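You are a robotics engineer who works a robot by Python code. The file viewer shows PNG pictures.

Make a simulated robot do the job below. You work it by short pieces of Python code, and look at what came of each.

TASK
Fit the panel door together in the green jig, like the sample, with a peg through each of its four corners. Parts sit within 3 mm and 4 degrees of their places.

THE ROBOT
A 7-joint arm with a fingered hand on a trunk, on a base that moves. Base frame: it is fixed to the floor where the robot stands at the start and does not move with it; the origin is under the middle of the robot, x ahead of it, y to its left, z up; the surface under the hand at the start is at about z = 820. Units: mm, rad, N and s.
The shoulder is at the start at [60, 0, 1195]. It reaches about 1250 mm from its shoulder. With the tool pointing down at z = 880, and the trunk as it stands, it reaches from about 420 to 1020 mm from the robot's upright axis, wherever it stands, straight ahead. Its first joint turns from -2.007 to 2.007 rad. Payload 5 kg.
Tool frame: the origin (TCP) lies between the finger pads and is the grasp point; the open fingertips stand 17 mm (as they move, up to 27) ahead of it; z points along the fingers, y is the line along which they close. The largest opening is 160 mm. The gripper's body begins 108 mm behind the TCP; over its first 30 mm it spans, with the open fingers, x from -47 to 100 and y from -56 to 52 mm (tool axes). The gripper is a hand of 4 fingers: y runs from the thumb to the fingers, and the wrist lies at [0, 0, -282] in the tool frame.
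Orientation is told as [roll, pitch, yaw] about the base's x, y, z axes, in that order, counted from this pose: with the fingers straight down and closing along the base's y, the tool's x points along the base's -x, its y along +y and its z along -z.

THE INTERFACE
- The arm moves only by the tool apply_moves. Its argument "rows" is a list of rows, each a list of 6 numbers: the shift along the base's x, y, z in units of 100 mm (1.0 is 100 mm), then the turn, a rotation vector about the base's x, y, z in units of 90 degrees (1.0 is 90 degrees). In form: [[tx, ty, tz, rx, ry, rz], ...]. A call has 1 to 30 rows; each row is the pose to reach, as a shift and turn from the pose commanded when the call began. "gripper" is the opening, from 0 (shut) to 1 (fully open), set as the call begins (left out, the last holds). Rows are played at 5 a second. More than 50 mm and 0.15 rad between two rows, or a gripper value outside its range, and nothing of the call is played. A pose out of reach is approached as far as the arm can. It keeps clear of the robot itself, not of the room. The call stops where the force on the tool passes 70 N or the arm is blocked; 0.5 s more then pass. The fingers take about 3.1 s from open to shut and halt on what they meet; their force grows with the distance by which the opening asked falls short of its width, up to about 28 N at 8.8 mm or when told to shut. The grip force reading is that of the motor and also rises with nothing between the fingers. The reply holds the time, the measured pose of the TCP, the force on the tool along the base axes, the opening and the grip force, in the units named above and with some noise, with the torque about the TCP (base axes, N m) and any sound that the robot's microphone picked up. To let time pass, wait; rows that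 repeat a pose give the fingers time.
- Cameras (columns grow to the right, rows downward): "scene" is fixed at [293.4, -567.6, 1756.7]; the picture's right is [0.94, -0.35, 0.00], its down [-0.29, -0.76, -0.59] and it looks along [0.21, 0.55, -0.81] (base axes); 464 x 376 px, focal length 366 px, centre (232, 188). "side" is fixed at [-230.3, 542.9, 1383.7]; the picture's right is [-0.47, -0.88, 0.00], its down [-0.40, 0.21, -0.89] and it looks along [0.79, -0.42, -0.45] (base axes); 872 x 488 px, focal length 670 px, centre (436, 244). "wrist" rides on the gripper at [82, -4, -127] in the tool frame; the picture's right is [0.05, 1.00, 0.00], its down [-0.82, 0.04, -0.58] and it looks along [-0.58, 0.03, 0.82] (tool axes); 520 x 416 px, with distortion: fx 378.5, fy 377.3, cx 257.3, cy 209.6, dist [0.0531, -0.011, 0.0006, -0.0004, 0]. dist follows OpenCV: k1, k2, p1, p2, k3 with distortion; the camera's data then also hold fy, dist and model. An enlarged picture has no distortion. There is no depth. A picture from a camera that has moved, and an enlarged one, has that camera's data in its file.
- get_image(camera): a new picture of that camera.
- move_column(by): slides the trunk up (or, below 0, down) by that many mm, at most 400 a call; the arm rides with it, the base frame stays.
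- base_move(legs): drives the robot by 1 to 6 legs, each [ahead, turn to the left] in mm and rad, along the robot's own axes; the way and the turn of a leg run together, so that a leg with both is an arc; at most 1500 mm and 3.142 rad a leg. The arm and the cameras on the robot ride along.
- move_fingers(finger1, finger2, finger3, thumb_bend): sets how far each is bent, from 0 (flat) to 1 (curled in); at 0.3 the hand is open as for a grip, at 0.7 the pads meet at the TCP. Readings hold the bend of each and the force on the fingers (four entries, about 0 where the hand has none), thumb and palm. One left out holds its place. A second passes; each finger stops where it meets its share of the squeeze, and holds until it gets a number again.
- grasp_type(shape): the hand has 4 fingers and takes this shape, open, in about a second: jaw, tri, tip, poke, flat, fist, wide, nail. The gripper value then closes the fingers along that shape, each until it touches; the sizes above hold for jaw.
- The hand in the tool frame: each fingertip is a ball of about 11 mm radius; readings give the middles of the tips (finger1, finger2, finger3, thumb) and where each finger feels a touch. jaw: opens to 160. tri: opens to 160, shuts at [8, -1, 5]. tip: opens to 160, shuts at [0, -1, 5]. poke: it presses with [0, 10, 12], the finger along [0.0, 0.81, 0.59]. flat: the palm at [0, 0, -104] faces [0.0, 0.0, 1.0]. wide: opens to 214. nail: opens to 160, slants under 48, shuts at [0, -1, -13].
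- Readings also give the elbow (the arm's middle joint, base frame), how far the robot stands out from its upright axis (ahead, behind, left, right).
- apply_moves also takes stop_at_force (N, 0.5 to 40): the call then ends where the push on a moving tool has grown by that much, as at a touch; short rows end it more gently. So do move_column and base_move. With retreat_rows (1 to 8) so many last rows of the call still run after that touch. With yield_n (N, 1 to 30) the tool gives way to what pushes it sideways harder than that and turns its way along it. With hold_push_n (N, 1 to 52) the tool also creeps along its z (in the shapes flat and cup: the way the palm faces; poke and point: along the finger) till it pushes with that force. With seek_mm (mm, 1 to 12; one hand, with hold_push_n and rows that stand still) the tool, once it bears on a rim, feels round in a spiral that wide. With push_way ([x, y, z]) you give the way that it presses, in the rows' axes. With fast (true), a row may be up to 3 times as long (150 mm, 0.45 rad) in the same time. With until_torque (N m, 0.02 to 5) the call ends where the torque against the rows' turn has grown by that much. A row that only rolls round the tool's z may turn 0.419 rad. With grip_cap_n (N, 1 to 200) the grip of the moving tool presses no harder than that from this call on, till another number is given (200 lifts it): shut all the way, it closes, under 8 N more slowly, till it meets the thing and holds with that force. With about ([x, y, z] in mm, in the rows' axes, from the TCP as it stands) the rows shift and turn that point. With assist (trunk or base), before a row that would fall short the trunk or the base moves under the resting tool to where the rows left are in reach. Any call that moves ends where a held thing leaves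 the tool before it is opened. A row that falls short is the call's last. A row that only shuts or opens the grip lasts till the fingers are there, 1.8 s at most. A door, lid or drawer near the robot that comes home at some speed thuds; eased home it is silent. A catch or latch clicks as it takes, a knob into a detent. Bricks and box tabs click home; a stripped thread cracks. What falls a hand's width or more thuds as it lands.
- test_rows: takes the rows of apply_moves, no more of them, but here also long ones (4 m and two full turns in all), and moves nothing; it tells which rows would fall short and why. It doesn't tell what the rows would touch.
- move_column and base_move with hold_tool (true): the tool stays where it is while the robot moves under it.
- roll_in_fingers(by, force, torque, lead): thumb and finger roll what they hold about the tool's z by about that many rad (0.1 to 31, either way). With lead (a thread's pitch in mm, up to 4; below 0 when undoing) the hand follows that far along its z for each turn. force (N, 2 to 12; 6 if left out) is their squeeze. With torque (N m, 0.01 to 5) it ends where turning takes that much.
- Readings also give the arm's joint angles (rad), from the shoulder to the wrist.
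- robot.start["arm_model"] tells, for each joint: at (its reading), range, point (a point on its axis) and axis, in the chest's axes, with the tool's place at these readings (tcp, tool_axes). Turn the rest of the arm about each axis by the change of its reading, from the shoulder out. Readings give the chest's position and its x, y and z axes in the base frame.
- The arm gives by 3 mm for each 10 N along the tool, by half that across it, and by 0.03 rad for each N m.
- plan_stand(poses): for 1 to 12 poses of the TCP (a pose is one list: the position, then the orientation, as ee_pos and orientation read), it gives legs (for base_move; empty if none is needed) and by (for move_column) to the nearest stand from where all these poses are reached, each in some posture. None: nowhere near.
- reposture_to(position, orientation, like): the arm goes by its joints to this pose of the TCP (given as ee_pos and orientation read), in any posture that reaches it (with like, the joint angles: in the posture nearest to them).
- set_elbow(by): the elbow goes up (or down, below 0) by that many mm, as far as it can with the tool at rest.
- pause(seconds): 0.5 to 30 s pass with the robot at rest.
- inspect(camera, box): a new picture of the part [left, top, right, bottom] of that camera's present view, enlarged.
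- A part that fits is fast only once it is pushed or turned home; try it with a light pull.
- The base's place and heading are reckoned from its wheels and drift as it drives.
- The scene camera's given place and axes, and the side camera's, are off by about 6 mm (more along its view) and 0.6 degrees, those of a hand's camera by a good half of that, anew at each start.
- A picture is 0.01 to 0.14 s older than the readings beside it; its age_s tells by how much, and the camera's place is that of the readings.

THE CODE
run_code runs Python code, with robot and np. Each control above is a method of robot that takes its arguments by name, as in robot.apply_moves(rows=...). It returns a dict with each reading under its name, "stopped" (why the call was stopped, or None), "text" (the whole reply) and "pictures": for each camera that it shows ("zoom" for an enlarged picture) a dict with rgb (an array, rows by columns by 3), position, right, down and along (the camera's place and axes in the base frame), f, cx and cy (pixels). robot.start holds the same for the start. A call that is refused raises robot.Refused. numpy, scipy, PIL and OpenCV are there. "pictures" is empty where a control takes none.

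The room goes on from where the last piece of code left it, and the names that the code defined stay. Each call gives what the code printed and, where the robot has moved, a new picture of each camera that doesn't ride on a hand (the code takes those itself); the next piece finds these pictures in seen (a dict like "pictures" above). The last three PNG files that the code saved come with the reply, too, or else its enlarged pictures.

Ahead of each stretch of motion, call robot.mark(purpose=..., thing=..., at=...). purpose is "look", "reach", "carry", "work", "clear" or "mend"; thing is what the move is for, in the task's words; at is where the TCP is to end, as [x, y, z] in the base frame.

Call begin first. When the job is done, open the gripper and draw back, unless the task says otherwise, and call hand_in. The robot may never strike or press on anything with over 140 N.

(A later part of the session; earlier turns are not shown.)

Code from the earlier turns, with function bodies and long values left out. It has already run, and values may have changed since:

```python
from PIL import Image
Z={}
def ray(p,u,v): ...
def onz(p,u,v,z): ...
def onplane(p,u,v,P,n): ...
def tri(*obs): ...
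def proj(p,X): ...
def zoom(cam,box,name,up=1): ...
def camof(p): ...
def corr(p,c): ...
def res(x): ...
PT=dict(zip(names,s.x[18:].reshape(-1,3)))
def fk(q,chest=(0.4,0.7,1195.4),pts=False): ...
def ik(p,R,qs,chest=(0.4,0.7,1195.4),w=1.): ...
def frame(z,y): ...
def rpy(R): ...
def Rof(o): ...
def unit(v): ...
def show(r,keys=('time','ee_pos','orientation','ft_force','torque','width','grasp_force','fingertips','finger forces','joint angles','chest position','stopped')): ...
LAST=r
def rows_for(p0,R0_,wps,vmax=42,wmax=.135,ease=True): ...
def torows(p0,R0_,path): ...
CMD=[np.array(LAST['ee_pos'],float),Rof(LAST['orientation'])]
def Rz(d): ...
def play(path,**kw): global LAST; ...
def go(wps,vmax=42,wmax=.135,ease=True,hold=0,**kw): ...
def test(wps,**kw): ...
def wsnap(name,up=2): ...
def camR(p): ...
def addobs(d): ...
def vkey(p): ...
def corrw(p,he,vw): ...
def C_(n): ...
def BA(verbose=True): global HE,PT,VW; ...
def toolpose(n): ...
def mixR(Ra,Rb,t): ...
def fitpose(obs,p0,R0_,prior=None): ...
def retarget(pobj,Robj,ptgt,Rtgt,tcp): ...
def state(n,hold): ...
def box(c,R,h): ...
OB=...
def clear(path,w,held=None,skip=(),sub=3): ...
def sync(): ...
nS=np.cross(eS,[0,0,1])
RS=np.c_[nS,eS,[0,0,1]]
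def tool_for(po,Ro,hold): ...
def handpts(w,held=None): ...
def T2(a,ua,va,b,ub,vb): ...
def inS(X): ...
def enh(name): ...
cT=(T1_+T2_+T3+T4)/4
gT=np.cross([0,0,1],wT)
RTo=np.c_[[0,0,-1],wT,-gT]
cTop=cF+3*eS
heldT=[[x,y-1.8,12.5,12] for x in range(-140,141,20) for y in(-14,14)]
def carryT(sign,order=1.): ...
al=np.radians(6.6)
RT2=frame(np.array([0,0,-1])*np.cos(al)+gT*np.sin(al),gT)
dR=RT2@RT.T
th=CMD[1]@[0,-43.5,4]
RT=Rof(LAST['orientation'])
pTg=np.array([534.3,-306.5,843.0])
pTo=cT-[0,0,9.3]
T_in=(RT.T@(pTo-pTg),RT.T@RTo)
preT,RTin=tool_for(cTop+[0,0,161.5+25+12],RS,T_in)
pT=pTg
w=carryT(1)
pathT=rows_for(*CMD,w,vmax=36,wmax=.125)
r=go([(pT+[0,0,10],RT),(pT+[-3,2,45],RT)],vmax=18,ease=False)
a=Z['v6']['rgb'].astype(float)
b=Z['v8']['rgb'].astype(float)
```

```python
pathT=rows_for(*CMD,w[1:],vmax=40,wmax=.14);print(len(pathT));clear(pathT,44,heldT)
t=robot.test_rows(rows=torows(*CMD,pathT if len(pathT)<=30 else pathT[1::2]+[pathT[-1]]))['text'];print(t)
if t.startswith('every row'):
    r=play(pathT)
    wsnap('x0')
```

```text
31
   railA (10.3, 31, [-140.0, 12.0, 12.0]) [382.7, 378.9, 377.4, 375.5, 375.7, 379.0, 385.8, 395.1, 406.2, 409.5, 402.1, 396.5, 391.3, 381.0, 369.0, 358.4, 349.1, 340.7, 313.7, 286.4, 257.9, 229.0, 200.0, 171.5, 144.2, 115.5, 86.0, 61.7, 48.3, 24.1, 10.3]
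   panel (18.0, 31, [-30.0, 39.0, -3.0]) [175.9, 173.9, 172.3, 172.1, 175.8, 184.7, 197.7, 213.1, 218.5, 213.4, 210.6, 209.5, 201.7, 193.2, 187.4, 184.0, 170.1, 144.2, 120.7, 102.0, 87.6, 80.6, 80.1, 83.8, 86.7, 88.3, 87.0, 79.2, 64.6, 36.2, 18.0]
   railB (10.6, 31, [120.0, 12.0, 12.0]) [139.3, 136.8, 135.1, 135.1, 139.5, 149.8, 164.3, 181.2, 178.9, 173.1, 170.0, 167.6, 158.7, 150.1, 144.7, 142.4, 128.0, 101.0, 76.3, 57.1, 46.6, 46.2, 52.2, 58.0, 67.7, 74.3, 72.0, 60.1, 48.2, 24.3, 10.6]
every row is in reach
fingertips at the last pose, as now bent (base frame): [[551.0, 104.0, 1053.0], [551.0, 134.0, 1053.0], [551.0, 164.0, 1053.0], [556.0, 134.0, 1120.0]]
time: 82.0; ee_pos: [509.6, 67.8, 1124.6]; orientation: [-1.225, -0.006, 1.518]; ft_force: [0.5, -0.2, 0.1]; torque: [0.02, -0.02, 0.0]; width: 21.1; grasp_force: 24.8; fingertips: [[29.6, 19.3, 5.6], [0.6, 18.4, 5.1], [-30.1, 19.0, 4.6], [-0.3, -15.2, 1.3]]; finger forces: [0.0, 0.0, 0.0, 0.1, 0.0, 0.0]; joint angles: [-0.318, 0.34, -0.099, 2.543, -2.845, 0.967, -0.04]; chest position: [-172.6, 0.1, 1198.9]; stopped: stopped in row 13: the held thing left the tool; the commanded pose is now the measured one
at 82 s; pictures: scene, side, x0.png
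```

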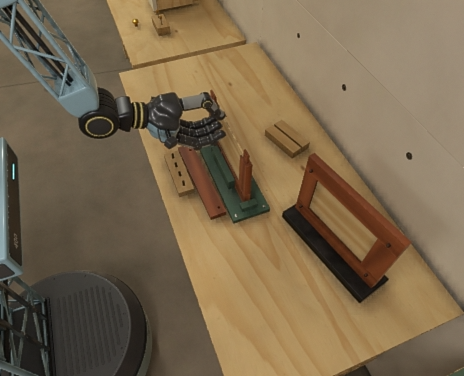

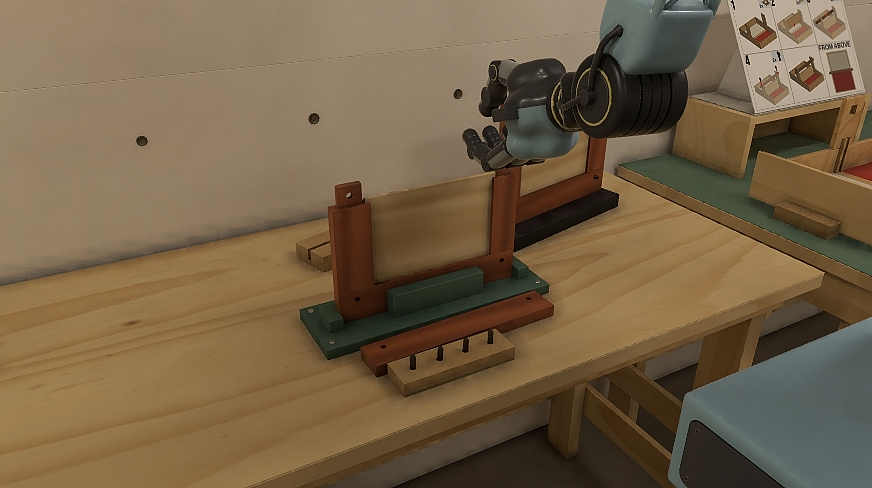

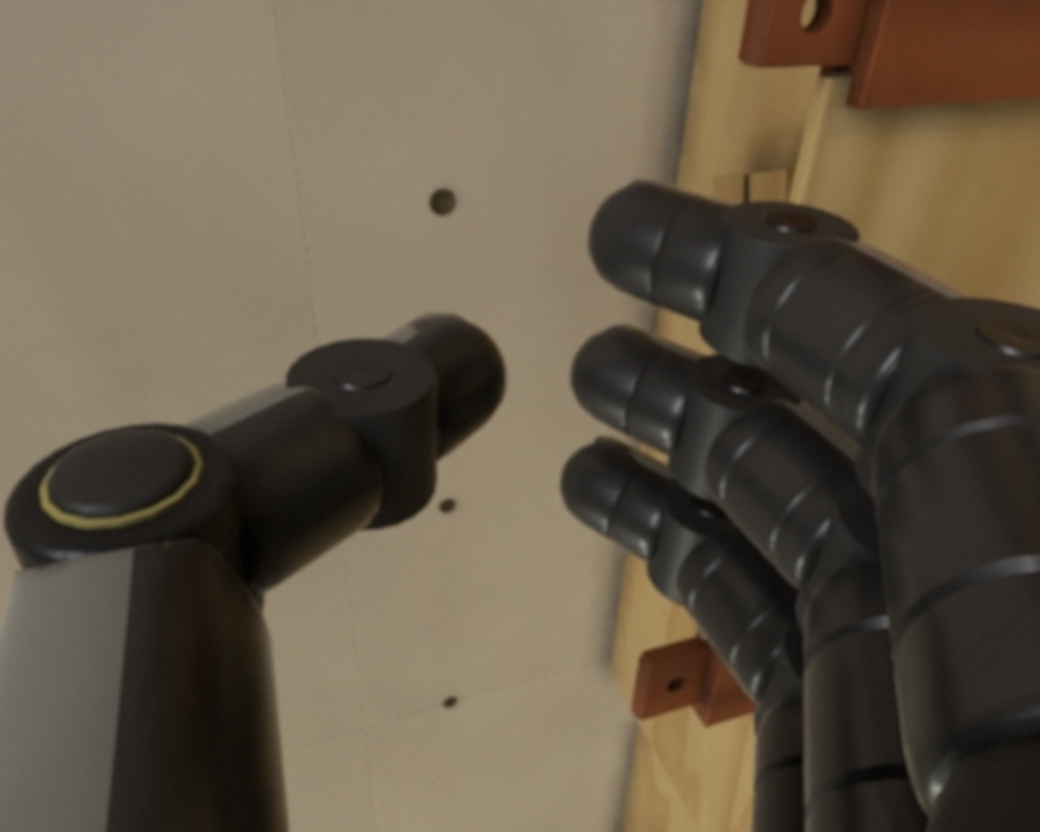

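```python
print(LAST['text'])
zoom('side',[340,275,570,404],'y1')
zoom('scene',[160,135,245,228],'y2',2)
zoom('side',[310,140,540,320],'y3')
```

```text
time: 82.0
ee_pos: [509.6, 67.8, 1124.6]
orientation: [-1.225, -0.006, 1.518]
ft_force: [0.5, -0.2, 0.1]
torque: [0.02, -0.02, 0.0]
width: 21.1
grasp_force: 24.8
shape: jaw
bend: [0.66, 0.66, 0.66, 0.66]
finger forces: [0.0, 0.0, 0.0, 0.1, 0.0, 0.0]
fingertips: [[29.6, 19.3, 5.6], [0.6, 18.4, 5.1], [-30.1, 19.0, 4.6], [-0.3, -15.2, 1.3]]
joint angles: [-0.318, 0.34, -0.099, 2.543, -2.845, 0.967, -0.04]
elbow: [86.7, 60.6, 1655.4]
joints allow a turn about the tool's z of: [4.712, -2.967]
trunk travel left (down, up): [-554.0, 436.0]
robot x, y, heading: [-173.1, -4.3, -0.005]
stands out: [708.0, 310.0, 350.0, 350.0]
chest position: [-172.6, 0.1, 1198.9]
chest axes: [[1.0, -0.0031, -0.0005], [0.0031, 1.0, 0.0002], [0.0005, -0.0002, 1.0]]
heard: thud
stopped in row 13: the held thing left the tool; the commanded pose is now the measured one
at 82 s; pictures: y1.png, y2.png, y3.png
```

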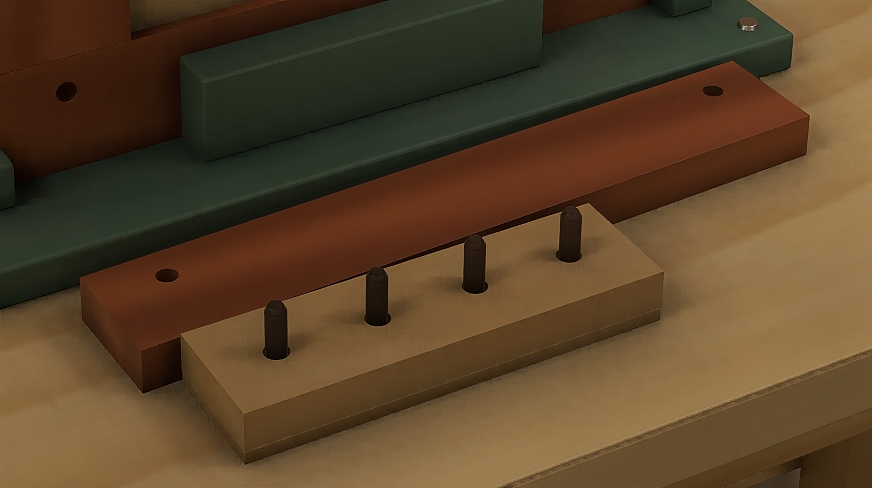

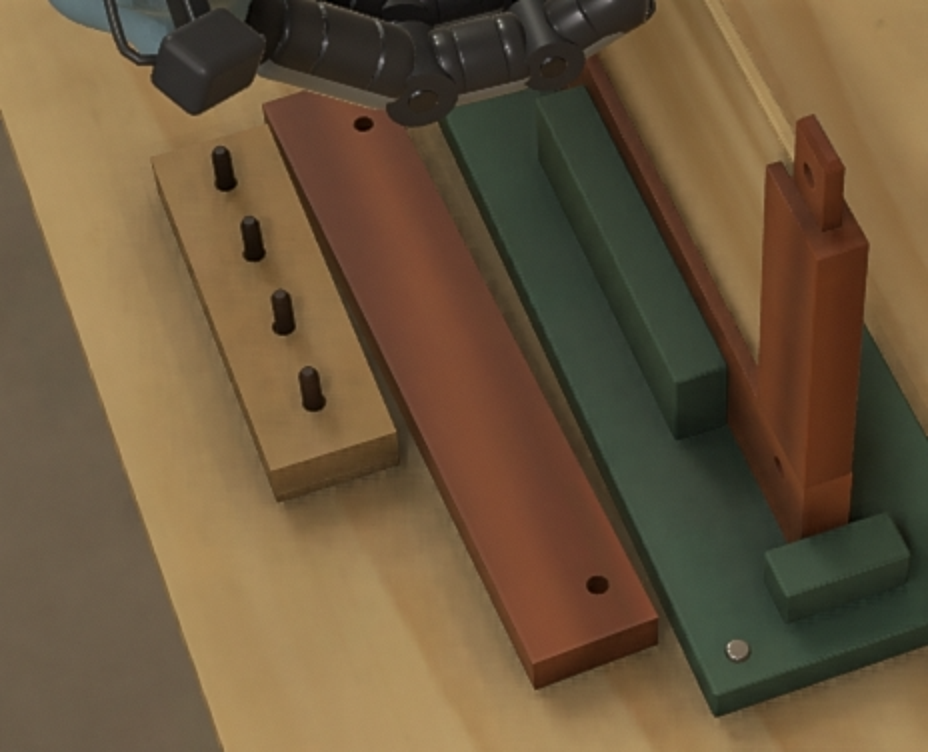

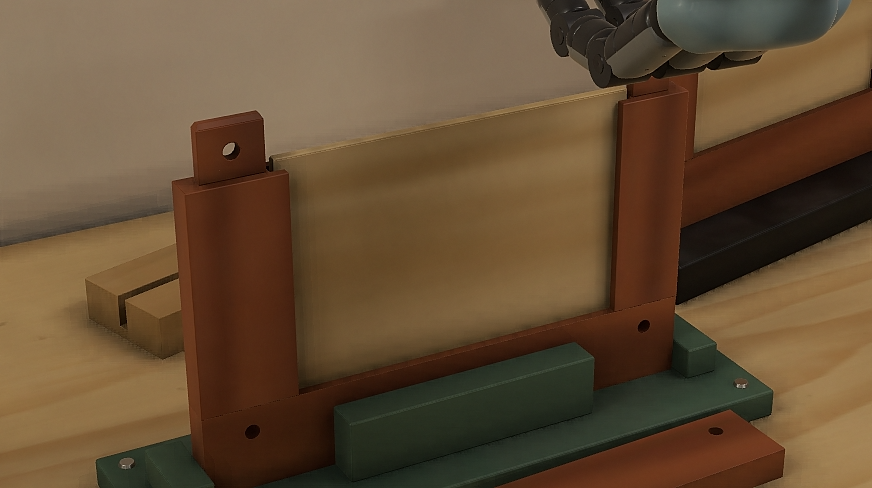

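```python
S={}
for k,a in dict(near_p=('y1',141,348,'y2',264,104),near_m=('y1',809,114,'y2',533,659),far_m=('y1',733,61,'y2',658,617),hole_p=('y1',167,275,'y2',363,124),hole_m=('y1',713,91,'y2',597,584),
 k1=('y1',245,414,'y2',151,159),k3=('y1',663,271,'y2',274,469),k4=('y1',590,203,'y2',396,432),p1=('y1',275,304,'y2',221,150),p2=('y1',376,271,'y2',250,221),p3=('y1',474,240,'y2',281,294),p4=('y1',571,210,'y2',310,372)).items():
    X,e=T2(*a);S[k]=X;print(k,X,e,PT.get(k,np.zeros(3)).round(1))
S['far_p']=onz(C_('y1'),80,277,838.7);S['k2']=onz(C_('y1'),180,334,841.8);print(S['far_p'],S['k2'])
cT=(S['near_p']+S['near_m']+S['far_p']+S['far_m'])/4;wT=unit((S['near_p']+S['far_p']-S['near_m']-S['far_m'])*[1,1,0]);gT=np.cross(wT,[0,0,1])
print(cT,wT,gT,[(round((S[k]-cT)@wT,1),round((S[k]-cT)@gT,1)) for k in('hole_p','hole_m','near_p','far_m')])
print('jig base',onz(C_('y2'),714,688,838.3),onz(C_('y2'),718,716,820.7),onz(C_('a1'),283,462,820.7))
```

```text
near_p [434.1 277.7 839.1] [0.1, 0.1] [0. 0. 0.]
near_m [449.5 -19.9 839.9] [0.5, 0.5] [0. 0. 0.]
far_m [498.8 -18.2 838.8] [0.1, 0.1] [0. 0. 0.]
hole_p [469.4 252.3 839.2] [0.0, 0.0] [0. 0. 0.]
hole_m [482.7   3.2 839.1] [0.1, 0.1] [0. 0. 0.]
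k1 [382.1 262.5 841.5] [0.1, 0.1] [389.3 263.2 841.4]
k3 [385.2  93.7 841.7] [0.4, 0.4] [391.   94.  842.1]
k4 [433.8  93.9 842.1] [0.2, 0.2] [441.   94.1 841.5]
p1 [407.6 238.7 861.8] [0.1, 0.1] [414.1 239.1 861.8]
p2 [408.4 198.9 861.6] [0.1, 0.1] [415.4 198.6 861.6]
p3 [409.4 159.  861.3] [0.1, 0.1] [416.  158.9 861.6]
p4 [409.1 118.5 861.4] [0.0, 0.0] [416.5 119.  861.6]
[483.602 280.432 838.7  ] [431.909 263.883 841.8  ]
[466.5   130.008 839.125] [-0.051  0.999 -0.   ] [ 0.999  0.051 -0.   ] [(np.float64(122.0), np.float64(9.2)), (np.float64(-127.5), np.float64(9.7)), (np.float64(149.2), np.float64(-24.8)), (np.float64(-149.7), np.float64(24.7))]
jig base [507.291 -53.434 838.3  ] [508.354 -55.207 820.7  ] [503.168 322.619 820.7  ]
at 82 s; pictures: none, as the robot has not moved
```

```python
OB['pegblock']=box([408,178,831],np.eye(3),[26,86,11]);OB['pegs']=box([408.5,179,851],np.eye(3),[5,65,11])
OB['T']=box(cT-[0,0,9],np.c_[gT,wT,[0,0,1]],[25,150,9])
Rn=Rof(LAST['orientation']);CMD[0]=np.array(LAST['ee_pos'],float);CMD[1]=Rn
al=np.radians(9)
RPu=frame(np.array([0,0,-1])*np.cos(al)-wT*np.sin(al),wT);print(RPu)
endc=cT+149.5*wT
hov=endc+22*wT-RPu@[0,91,6];hov[2]=925
wps=[([480,110,1095],mixR(Rn,RPu,.3)),([460,180,1000],mixR(Rn,RPu,.8)),(hov,RPu)]
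path=rows_for(*CMD,wps,vmax=36,wmax=.12);clear(path,25)
print(hov,len(path),robot.test_rows(rows=torows(*CMD,path))['text'])
```

```text
[[-0.999 -0.051  0.008]
 [-0.051  0.986 -0.156]
 [ 0.    -0.156 -0.988]]
   railA (28.9, 16, [-52.0, 0.0, -150.0]) [131.5, 123.5, 115.6, 107.9, 100.1, 92.5, 85.9, 80.5, 76.2, 72.1, 68.1, 64.1, 60.0, 56.4, 42.3, 28.9]
[462.269 212.459 925.   ] 16 every row is in reach
fingertips at the last pose, as now bent (base frame): [[430.0, 231.0, 917.0], [460.0, 231.0, 917.0], [490.0, 234.0, 917.0], [463.0, 189.0, 926.0]]
at 82 s; pictures: scene, side
```

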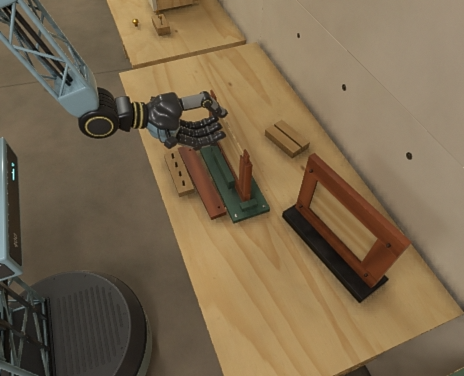

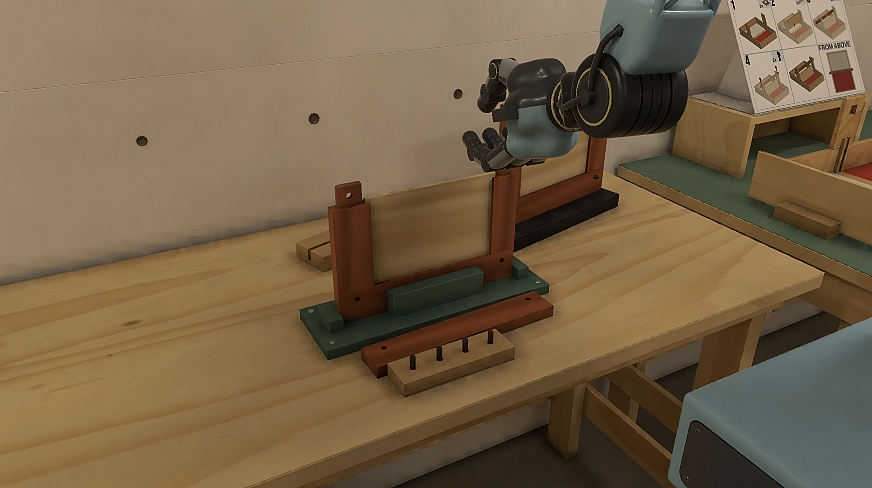

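```python
wps=[([465,100,1100],mixR(Rn,RPu,.3)),([445,175,1020],mixR(Rn,RPu,.85)),(hov,RPu)]
path=rows_for(*CMD,wps,vmax=36,wmax=.12);clear(path,160)
t=robot.test_rows(rows=torows(*CMD,path))['text'];print(t)
```

```text
railA (28.9, 17, [-52.0, 0.0, -150.0]) [132.1, 129.0, 126.8, 124.6, 121.2, 116.7, 112.7, 109.1, 105.8, 102.8, 99.5, 95.2, 89.9, 83.6, 73.4, 46.7, 28.9]
every row is in reach
fingertips at the last pose, as now bent (base frame): [[430.0, 231.0, 917.0], [460.0, 231.0, 917.0], [490.0, 234.0, 917.0], [463.0, 189.0, 926.0]]
at 82 s; pictures: scene, side
```

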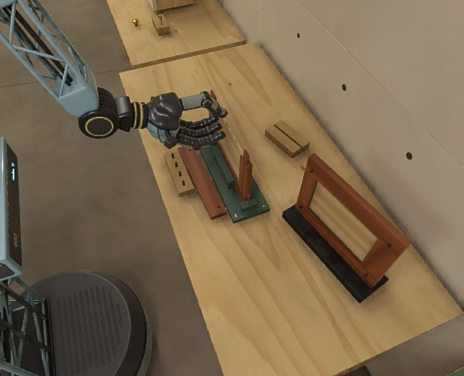

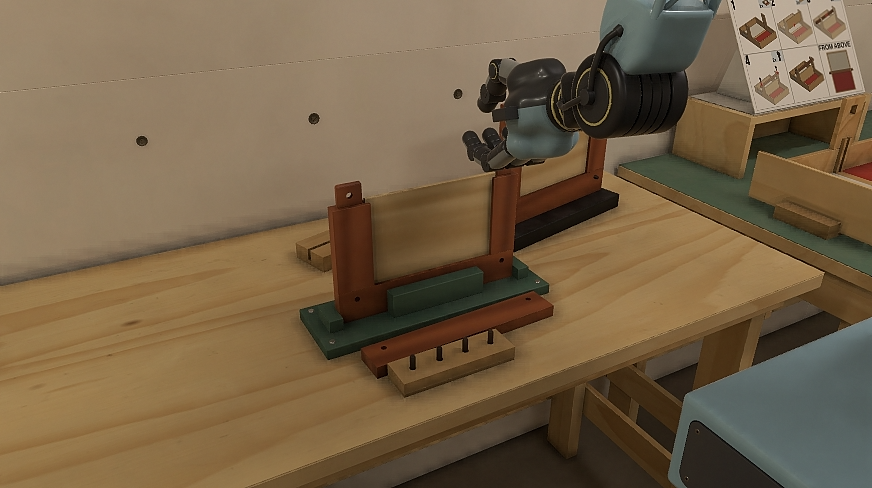

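```python
robot.mark(purpose='mend',thing='fallen top stile: push it out of the gap',at=[float(x) for x in hov])
r=play(path,gripper=1.)
r=robot.grasp_type(shape='tip');LAST=r;print(r['text'])
wsnap('z0')
```

```text
time: 86.3; ee_pos: [462.1, 209.6, 926.9]; orientation: [-0.155, 0.004, 0.05]; ft_force: [-0.9, -0.8, 0.0]; torque: [-0.01, -0.01, 0.01]; width: 159.0; grasp_force: 0.0; fingertips: [[30.2, 90.3, 5.9], [-0.5, 90.7, 5.5], [-29.8, 90.9, 5.9], [0.1, -92.6, 3.9]]; finger forces: [0.0, 0.0, 0.1, 0.0, 0.0, 0.0]; joint angles: [-0.269, 0.67, 0.195, 1.902, -0.431, 0.684, -0.85]; chest position: [-172.9, 0.3, 1198.9]; stopped: None
time: 87.2
ee_pos: [461.8, 209.6, 927.3]
orientation: [-0.153, 0.0, 0.054]
ft_force: [0.3, -0.1, -0.5]
torque: [-0.01, 0.03, -0.02]
width: 159.4
grasp_force: 0.1
shape: tip
bend: [0.05, 0.3, 0.02, 0.27]
finger forces: [0.0, 0.1, 0.0, 0.1, 0.0, 0.0]
fingertips: [[29.8, 121.2, -12.3], [-0.5, 90.7, 5.5], [-30.4, 123.4, -13.9], [0.1, -92.6, 3.9]]
joint angles: [-0.267, 0.668, 0.197, 1.906, -0.431, 0.682, -0.85]
elbow: [215.1, 99.9, 1562.6]
trunk travel left (down, up): [-554.0, 436.0]
robot x, y, heading: [-173.0, -4.3, -0.005]
stands out: [702.0, 310.0, 354.0, 350.0]
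chest position: [-173.0, 0.4, 1198.9]
chest axes: [[1.0, -0.0031, -0.0001], [0.0031, 1.0, -0.0002], [0.0001, 0.0002, 1.0]]
at 87 s; pictures: scene, side, z0.png
```

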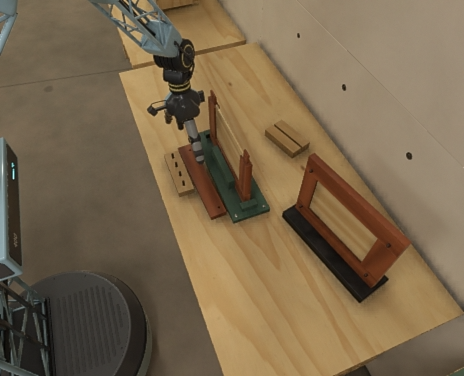

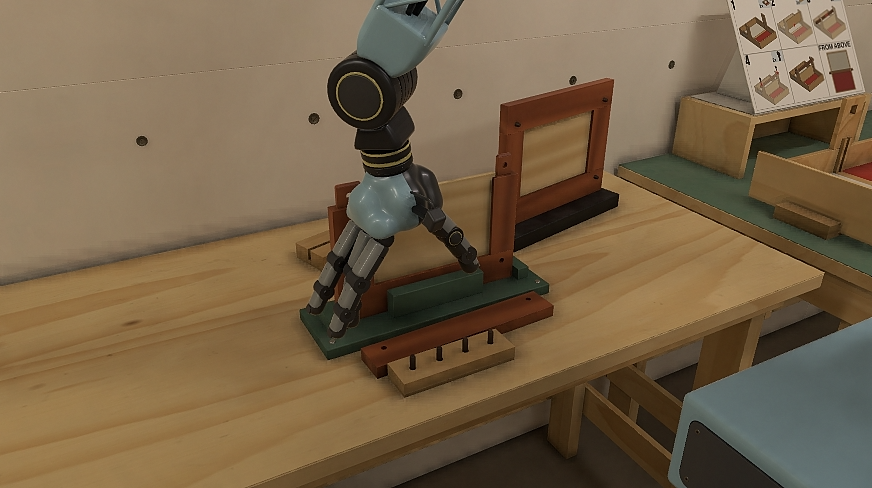

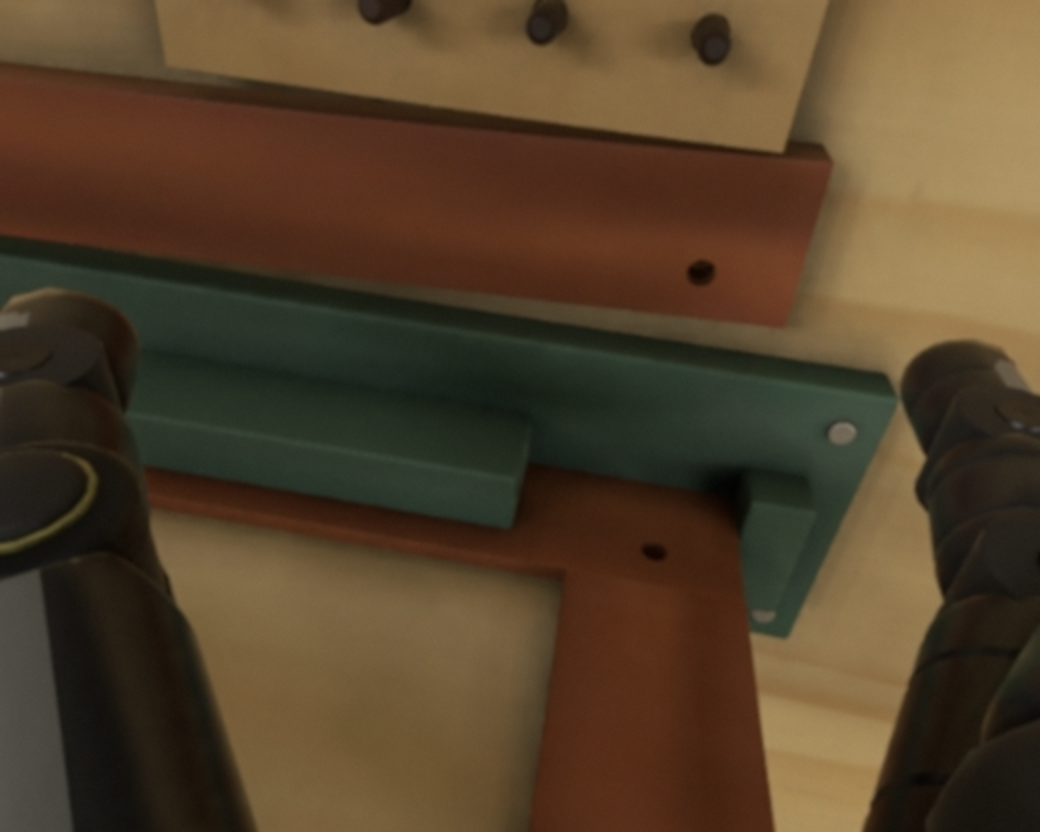

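```python
print([(k,(proj(C_('z0'),X)-uv).round(1)) for k,X,uv in[('hole',S['hole_p'],(701,272)),('far_p',S['far_p'],(785,326)),('sc',PT['scLn'],(843,434)),('hL',PT['hL'],(654,551)),('p1',S['p1'],(714,48))]])
tp=toolpose('z0');cur=(tp[0]+np.array(LAST['ee_pos']))/2;print(cur-CMD[0]);CMD[0]=cur
al=np.radians(4)
RPu=frame(np.array([0,0,-1])*np.cos(al)-wT*np.sin(al),wT)
f2=np.array([0,90.7,5.7])
b0=endc+22*wT;b0[2]=820.9+20
p0=b0-RPu@f2
for t in LAST['fingertips']:print((p0+RPu@t).round(1))
p1=p0-wT*(11+185)
print(p0,p1)
print(robot.test_rows(rows=torows(*CMD,[(p0,RPu),((p0+p1)/2,RPu),(p1,RPu)]))['text'])
r=go([(p0+[0,0,25],RPu),(p0,RPu)],vmax=22,ease=False)
wsnap('z1')
zoom('side',[290,270,460,400],'z2')
```

```text
[('hole', array([-0. ,  0.5])), ('far_p', array([-3.1,  3. ])), ('sc', array([-1.3, -0.6])), ('hL', array([-0.4,  1.5])), ('p1', array([0.2, 2.3]))]
[ 0.274 -1.644  1.449]
[426.3 331.4 856.7]
[458.2 301.3 841.1]
[486.3 336.8 858.2]
[467.  118.8 855.5]
[462.328 211.32  852.913] [472.373  15.577 852.913]
every row is in reach
fingertips at the last pose, as now bent (base frame): [[435.0, 136.0, 856.0], [467.0, 107.0, 840.0], [495.0, 142.0, 858.0], [476.0, -77.0, 855.0]]
time: 88.5; ee_pos: [461.4, 213.4, 853.2]; orientation: [-0.076, 0.0, 0.052]; ft_force: [0.3, 0.3, -0.3]; torque: [0.06, 0.02, -0.02]; width: 159.6; grasp_force: 0.1; fingertips: [[30.0, 123.8, -15.0], [-0.5, 90.7, 5.5], [-29.7, 123.8, -14.5], [0.1, -92.6, 3.9]]; finger forces: [0.0, 0.0, 0.1, 0.0, 0.0, 0.0]; joint angles: [-0.232, 0.778, 0.201, 1.918, -0.435, 0.522, -0.866]; chest position: [-173.1, 0.2, 1198.9]; stopped: None
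at 89 s; pictures: scene, side, z1.png, z2.png
```

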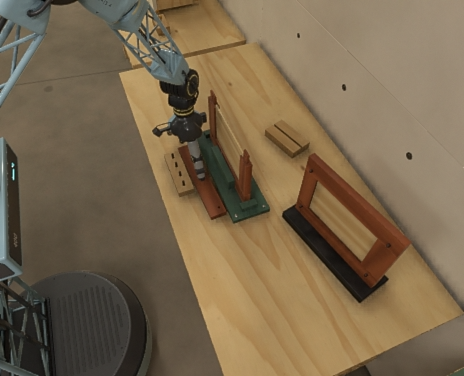

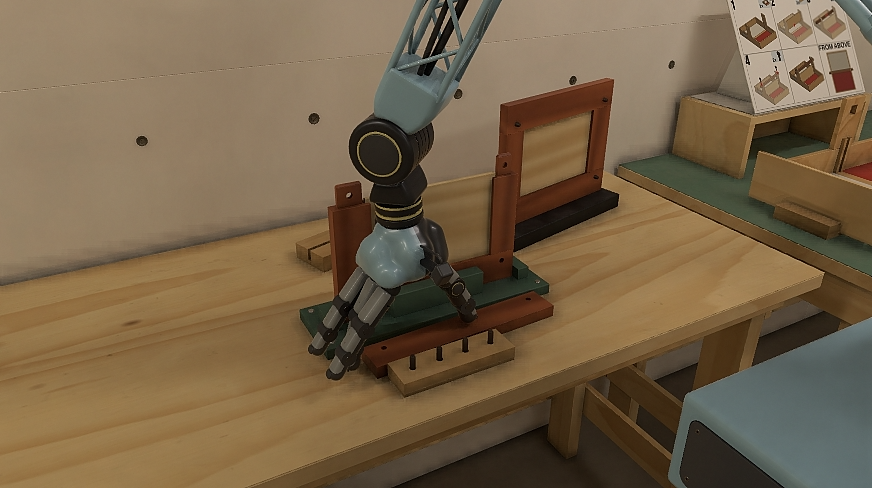

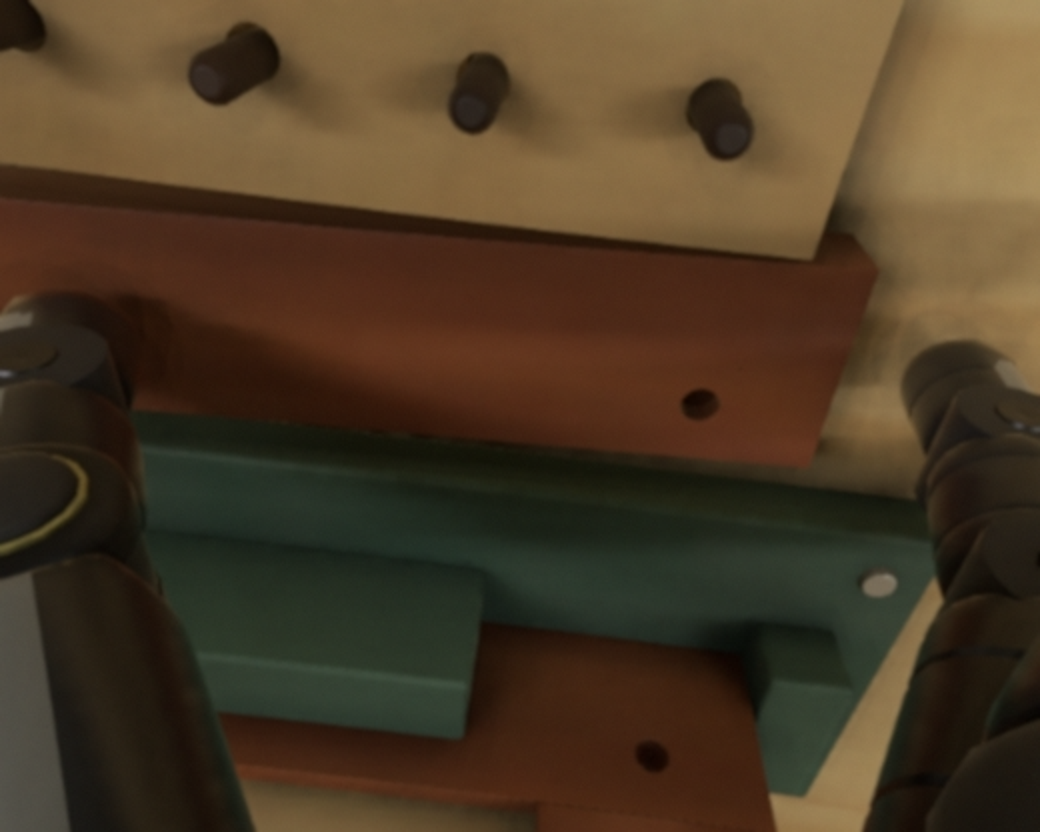

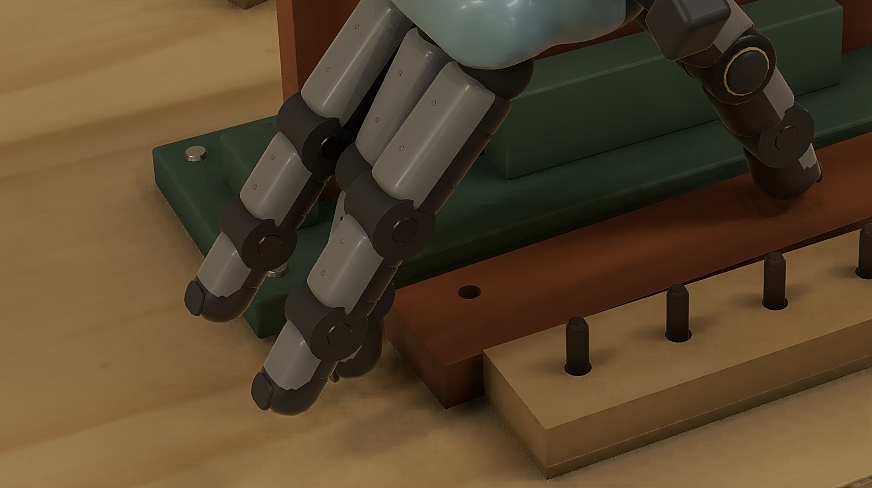

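```python
robot.mark(purpose='mend',thing='fallen top stile: push it out of the gap',at=[float(x) for x in p1])
dz=np.array([.6,0,-1.])
r=go([(p0+dz-wT*10,RPu),(p0+dz-wT*105,RPu)],vmax=5,ease=False,stop_at_force=7)
wsnap('z3')
zoom('scene',[160,135,265,260],'z4',2)
```

```text
time: 93.4; ee_pos: [467.0, 107.6, 853.0]; orientation: [-0.074, -0.001, 0.052]; ft_force: [0.6, 0.4, 1.0]; torque: [0.05, 0.02, 0.01]; width: 159.9; grasp_force: 0.0; fingertips: [[30.0, 123.8, -15.0], [0.4, 92.0, 6.0], [-29.7, 123.8, -14.5], [0.1, -92.6, 3.9]]; finger forces: [0.1, 0.5, 0.0, 0.1, 0.0, 0.1]; joint angles: [-0.061, 0.75, 0.195, 1.99, -0.468, 0.466, -0.995]; chest position: [-173.0, 0.5, 1198.9]; stopped: None
at 93 s; pictures: scene, side, z3.png, z4.png
```

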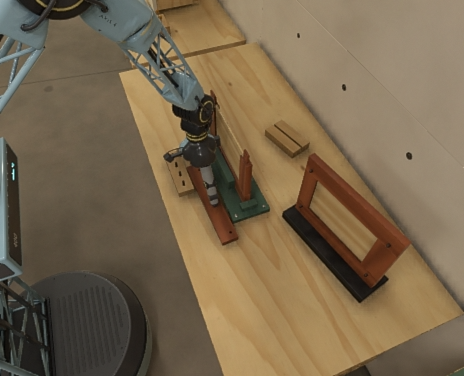

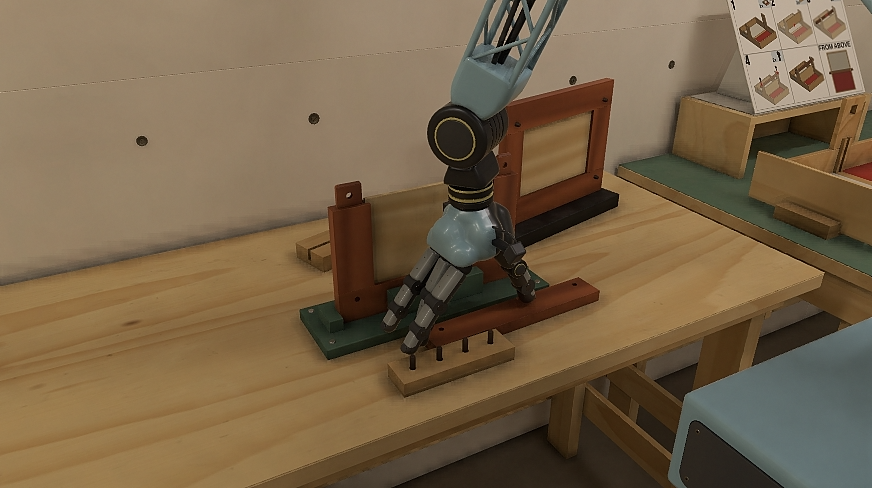

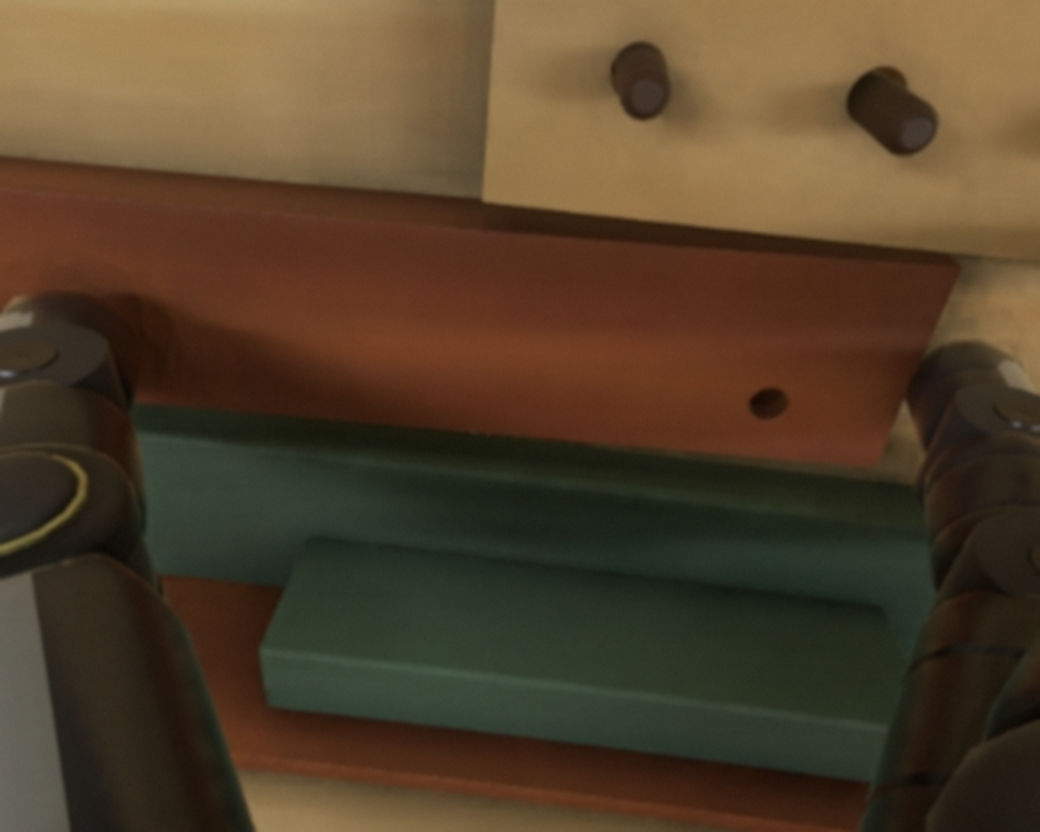

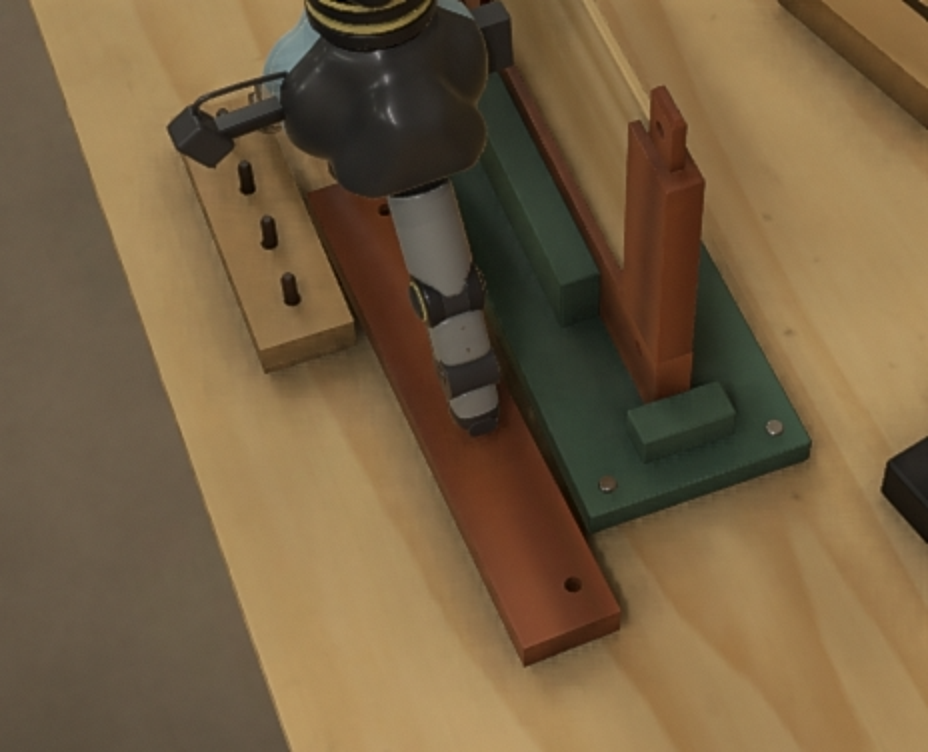

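```python
r=go([(p0+dz-wT*205,RPu)],vmax=5,ease=False,stop_at_force=7)
wsnap('z5')
zoom('scene',[175,165,285,285],'z6',2)
zoom('side',[450,230,670,355],'z7')
```

```text
time: 97.8; ee_pos: [472.2, 7.0, 851.5]; orientation: [-0.073, 0.0, 0.055]; ft_force: [-0.7, 0.1, 0.1]; torque: [0.05, -0.01, -0.04]; width: 158.8; grasp_force: 0.0; fingertips: [[30.0, 123.8, -15.0], [-0.2, 91.5, 5.9], [-29.7, 123.8, -14.5], [0.1, -92.6, 3.9]]; finger forces: [0.0, 0.6, 0.1, 0.0, 0.1, 0.1]; joint angles: [0.11, 0.744, 0.199, 2.009, -0.497, 0.447, -1.136]; chest position: [-173.0, 0.2, 1198.9]; stopped: None
at 98 s; pictures: scene, side, z5.png, z6.png, z7.png
```

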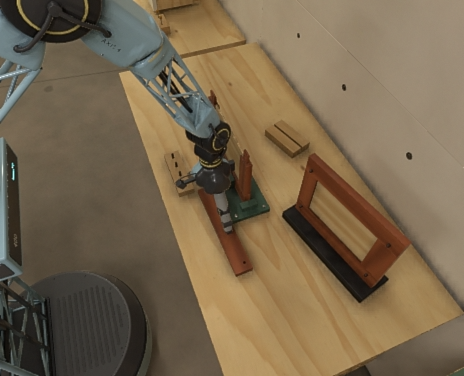

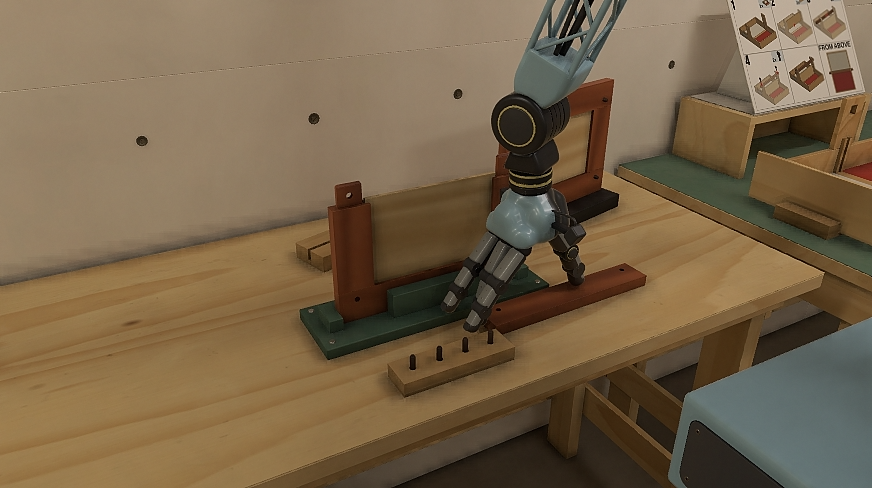

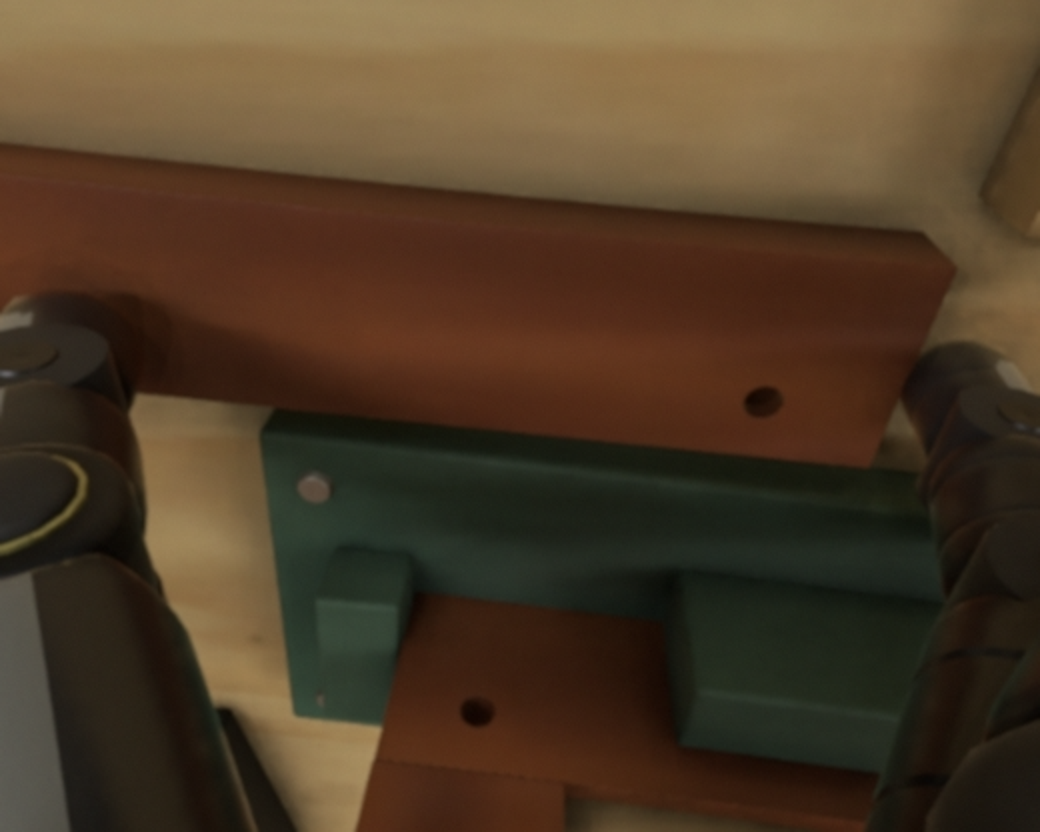

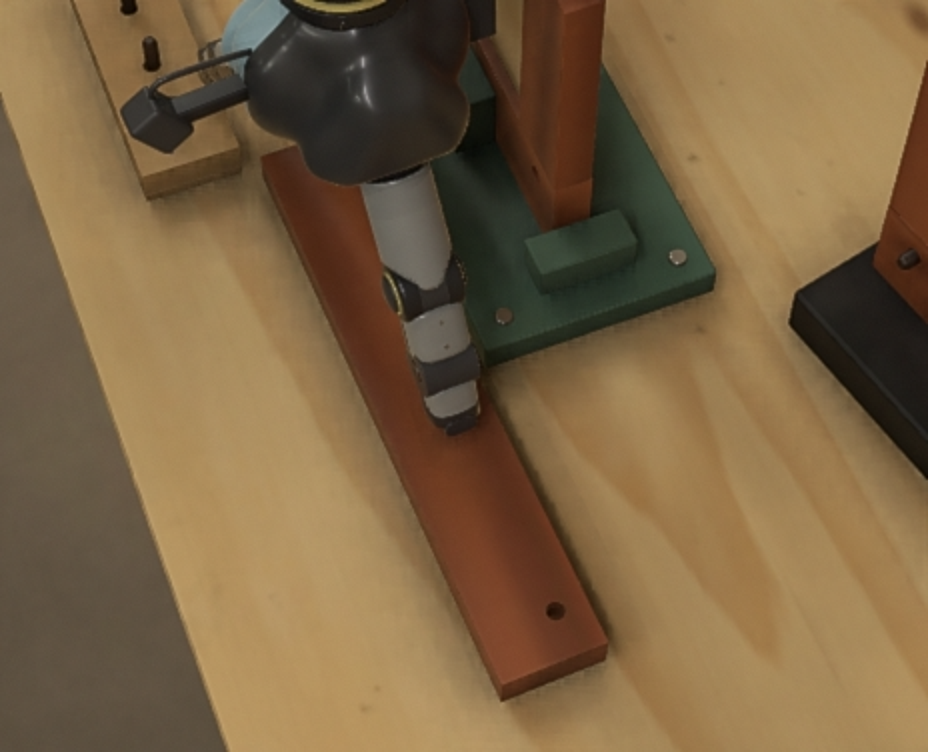

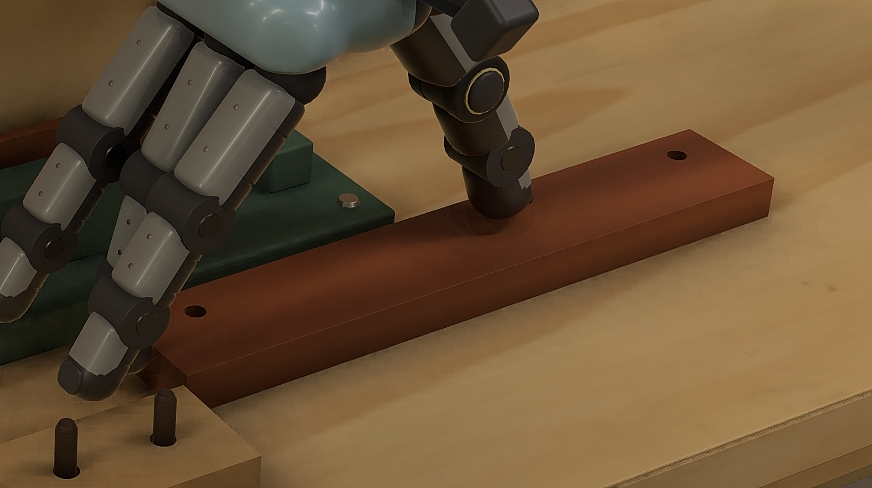

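```python
for k,a in dict(near_m=('z7',773,177,'z6',499,684),far_m=('z7',690,129,'z6',607,642),hole_m=('z7',677,155,'z6',555,610)).items():
    X,e=T2(*a);S[k]=X;print(k,X,e)
S['hole_p']=onz(C_('z7'),195,311,838.9);print(S['hole_p'],onz(C_('z5'),763,401,838.3),onz(C_('z6'),260,158,838.9))
wT=unit((S['hole_p']-S['hole_m'])*[1,1,0]);gT=np.cross(wT,[0,0,1]);cT=(S['near_m']+S['far_m'])/2+149.6*wT;cT[2]=838.8;print(cT,wT)
OB['T']=box(cT-[0,0,9],np.c_[gT,wT,[0,0,1]],[25,150,9])
RT=frame([0,0,-1],gT);OFF=44
pT=cT-OFF*wT+.7*gT;pT[2]=838.8
print('finger1',pT+RT@[30,42,6])
def az(a):return np.array([np.cos(np.radians(a)),np.sin(np.radians(a)),0])
def Rhor(a):return frame(az(a),az(a+90))
A1,A2=-67,23
st=np.array([500,-240,820.8])
p1_=st-9*az(A1)+[0,0,149.6+OFF+8]
Rn=CMD[1].copy();p=CMD[0].copy()
wpA=[(p+5*wT+[0,0,45],Rn)]
wpB=[([470,-75,905],mixR(Rn,RT,.55)),(pT+[0,0,50],RT),(pT+[0,0,14],RT)]
wpC=[(pT+[0,0,30],RT),([480,-150,965],mixR(RT,Rhor(A1),.3)),([490,-200,1030],mixR(RT,Rhor(A1),.7)),(p1_,Rhor(A1))]
p2_=st-11*az(A2)+[0,0,149.6]
wpD=[(p1_-50*az(A1),Rhor(A1)),(st-85*az(-22)+[0,0,175],Rhor(-22)),(p2_-50*az(A2),Rhor(A2)),(p2_,Rhor(A2))]
RTin=frame([0,0,-1],nS)
wpE=[(p2_+[0,0,30],Rhor(A2)),([480,-150,1120],mixR(Rhor(A2),RTin,.45)),([520,60,1150],mixR(Rhor(A2),RTin,.9)),(cTop+[0,0,161.5+36+12],RTin)]
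full=[];cur=(CMD[0],CMD[1])
for wp in(wpA,wpB,wpC,wpD,wpE):
    pa=rows_for(*cur,wp,vmax=45,wmax=.14);full+=pa[2::3]+[pa[-1]];cur=pa[-1]
print(len(full));print(robot.test_rows(rows=torows(*CMD,full[:30]))['text'])
```

```text
near_m [ 452.6 -211.3  839.4] [0.6, 0.6]
far_m [ 502.5 -210.2  839. ] [0.1, 0.1]
hole_m [ 487.  -188.8  839.2] [0.0, 0.0]
[478.683  60.435 838.9  ] [476.785  60.424 838.3  ] [442.035  86.122 838.9  ]
[472.561 -61.233 838.8  ] [-0.033  0.999 -0.   ]
finger1 [515.704 -73.801 832.8  ]
24
would fall short: row 15, 16, 17, 18, 19, 20, 21, 22, 23, 24 (row 15: joint 6, 7 at its end (1 is at the shoulder); short by 26.0 mm and 0.279 rad; another posture of the arm reaches the last pose; with assist the robot looks for a place from which the rows are in reach)
fingertips at the last pose, as now bent (base frame): [[686.0, 166.0, 1112.0], [654.0, 136.0, 1091.0], [687.0, 106.0, 1112.0], [470.0, 134.0, 1093.0]]
at 98 s; pictures: scene, side
```

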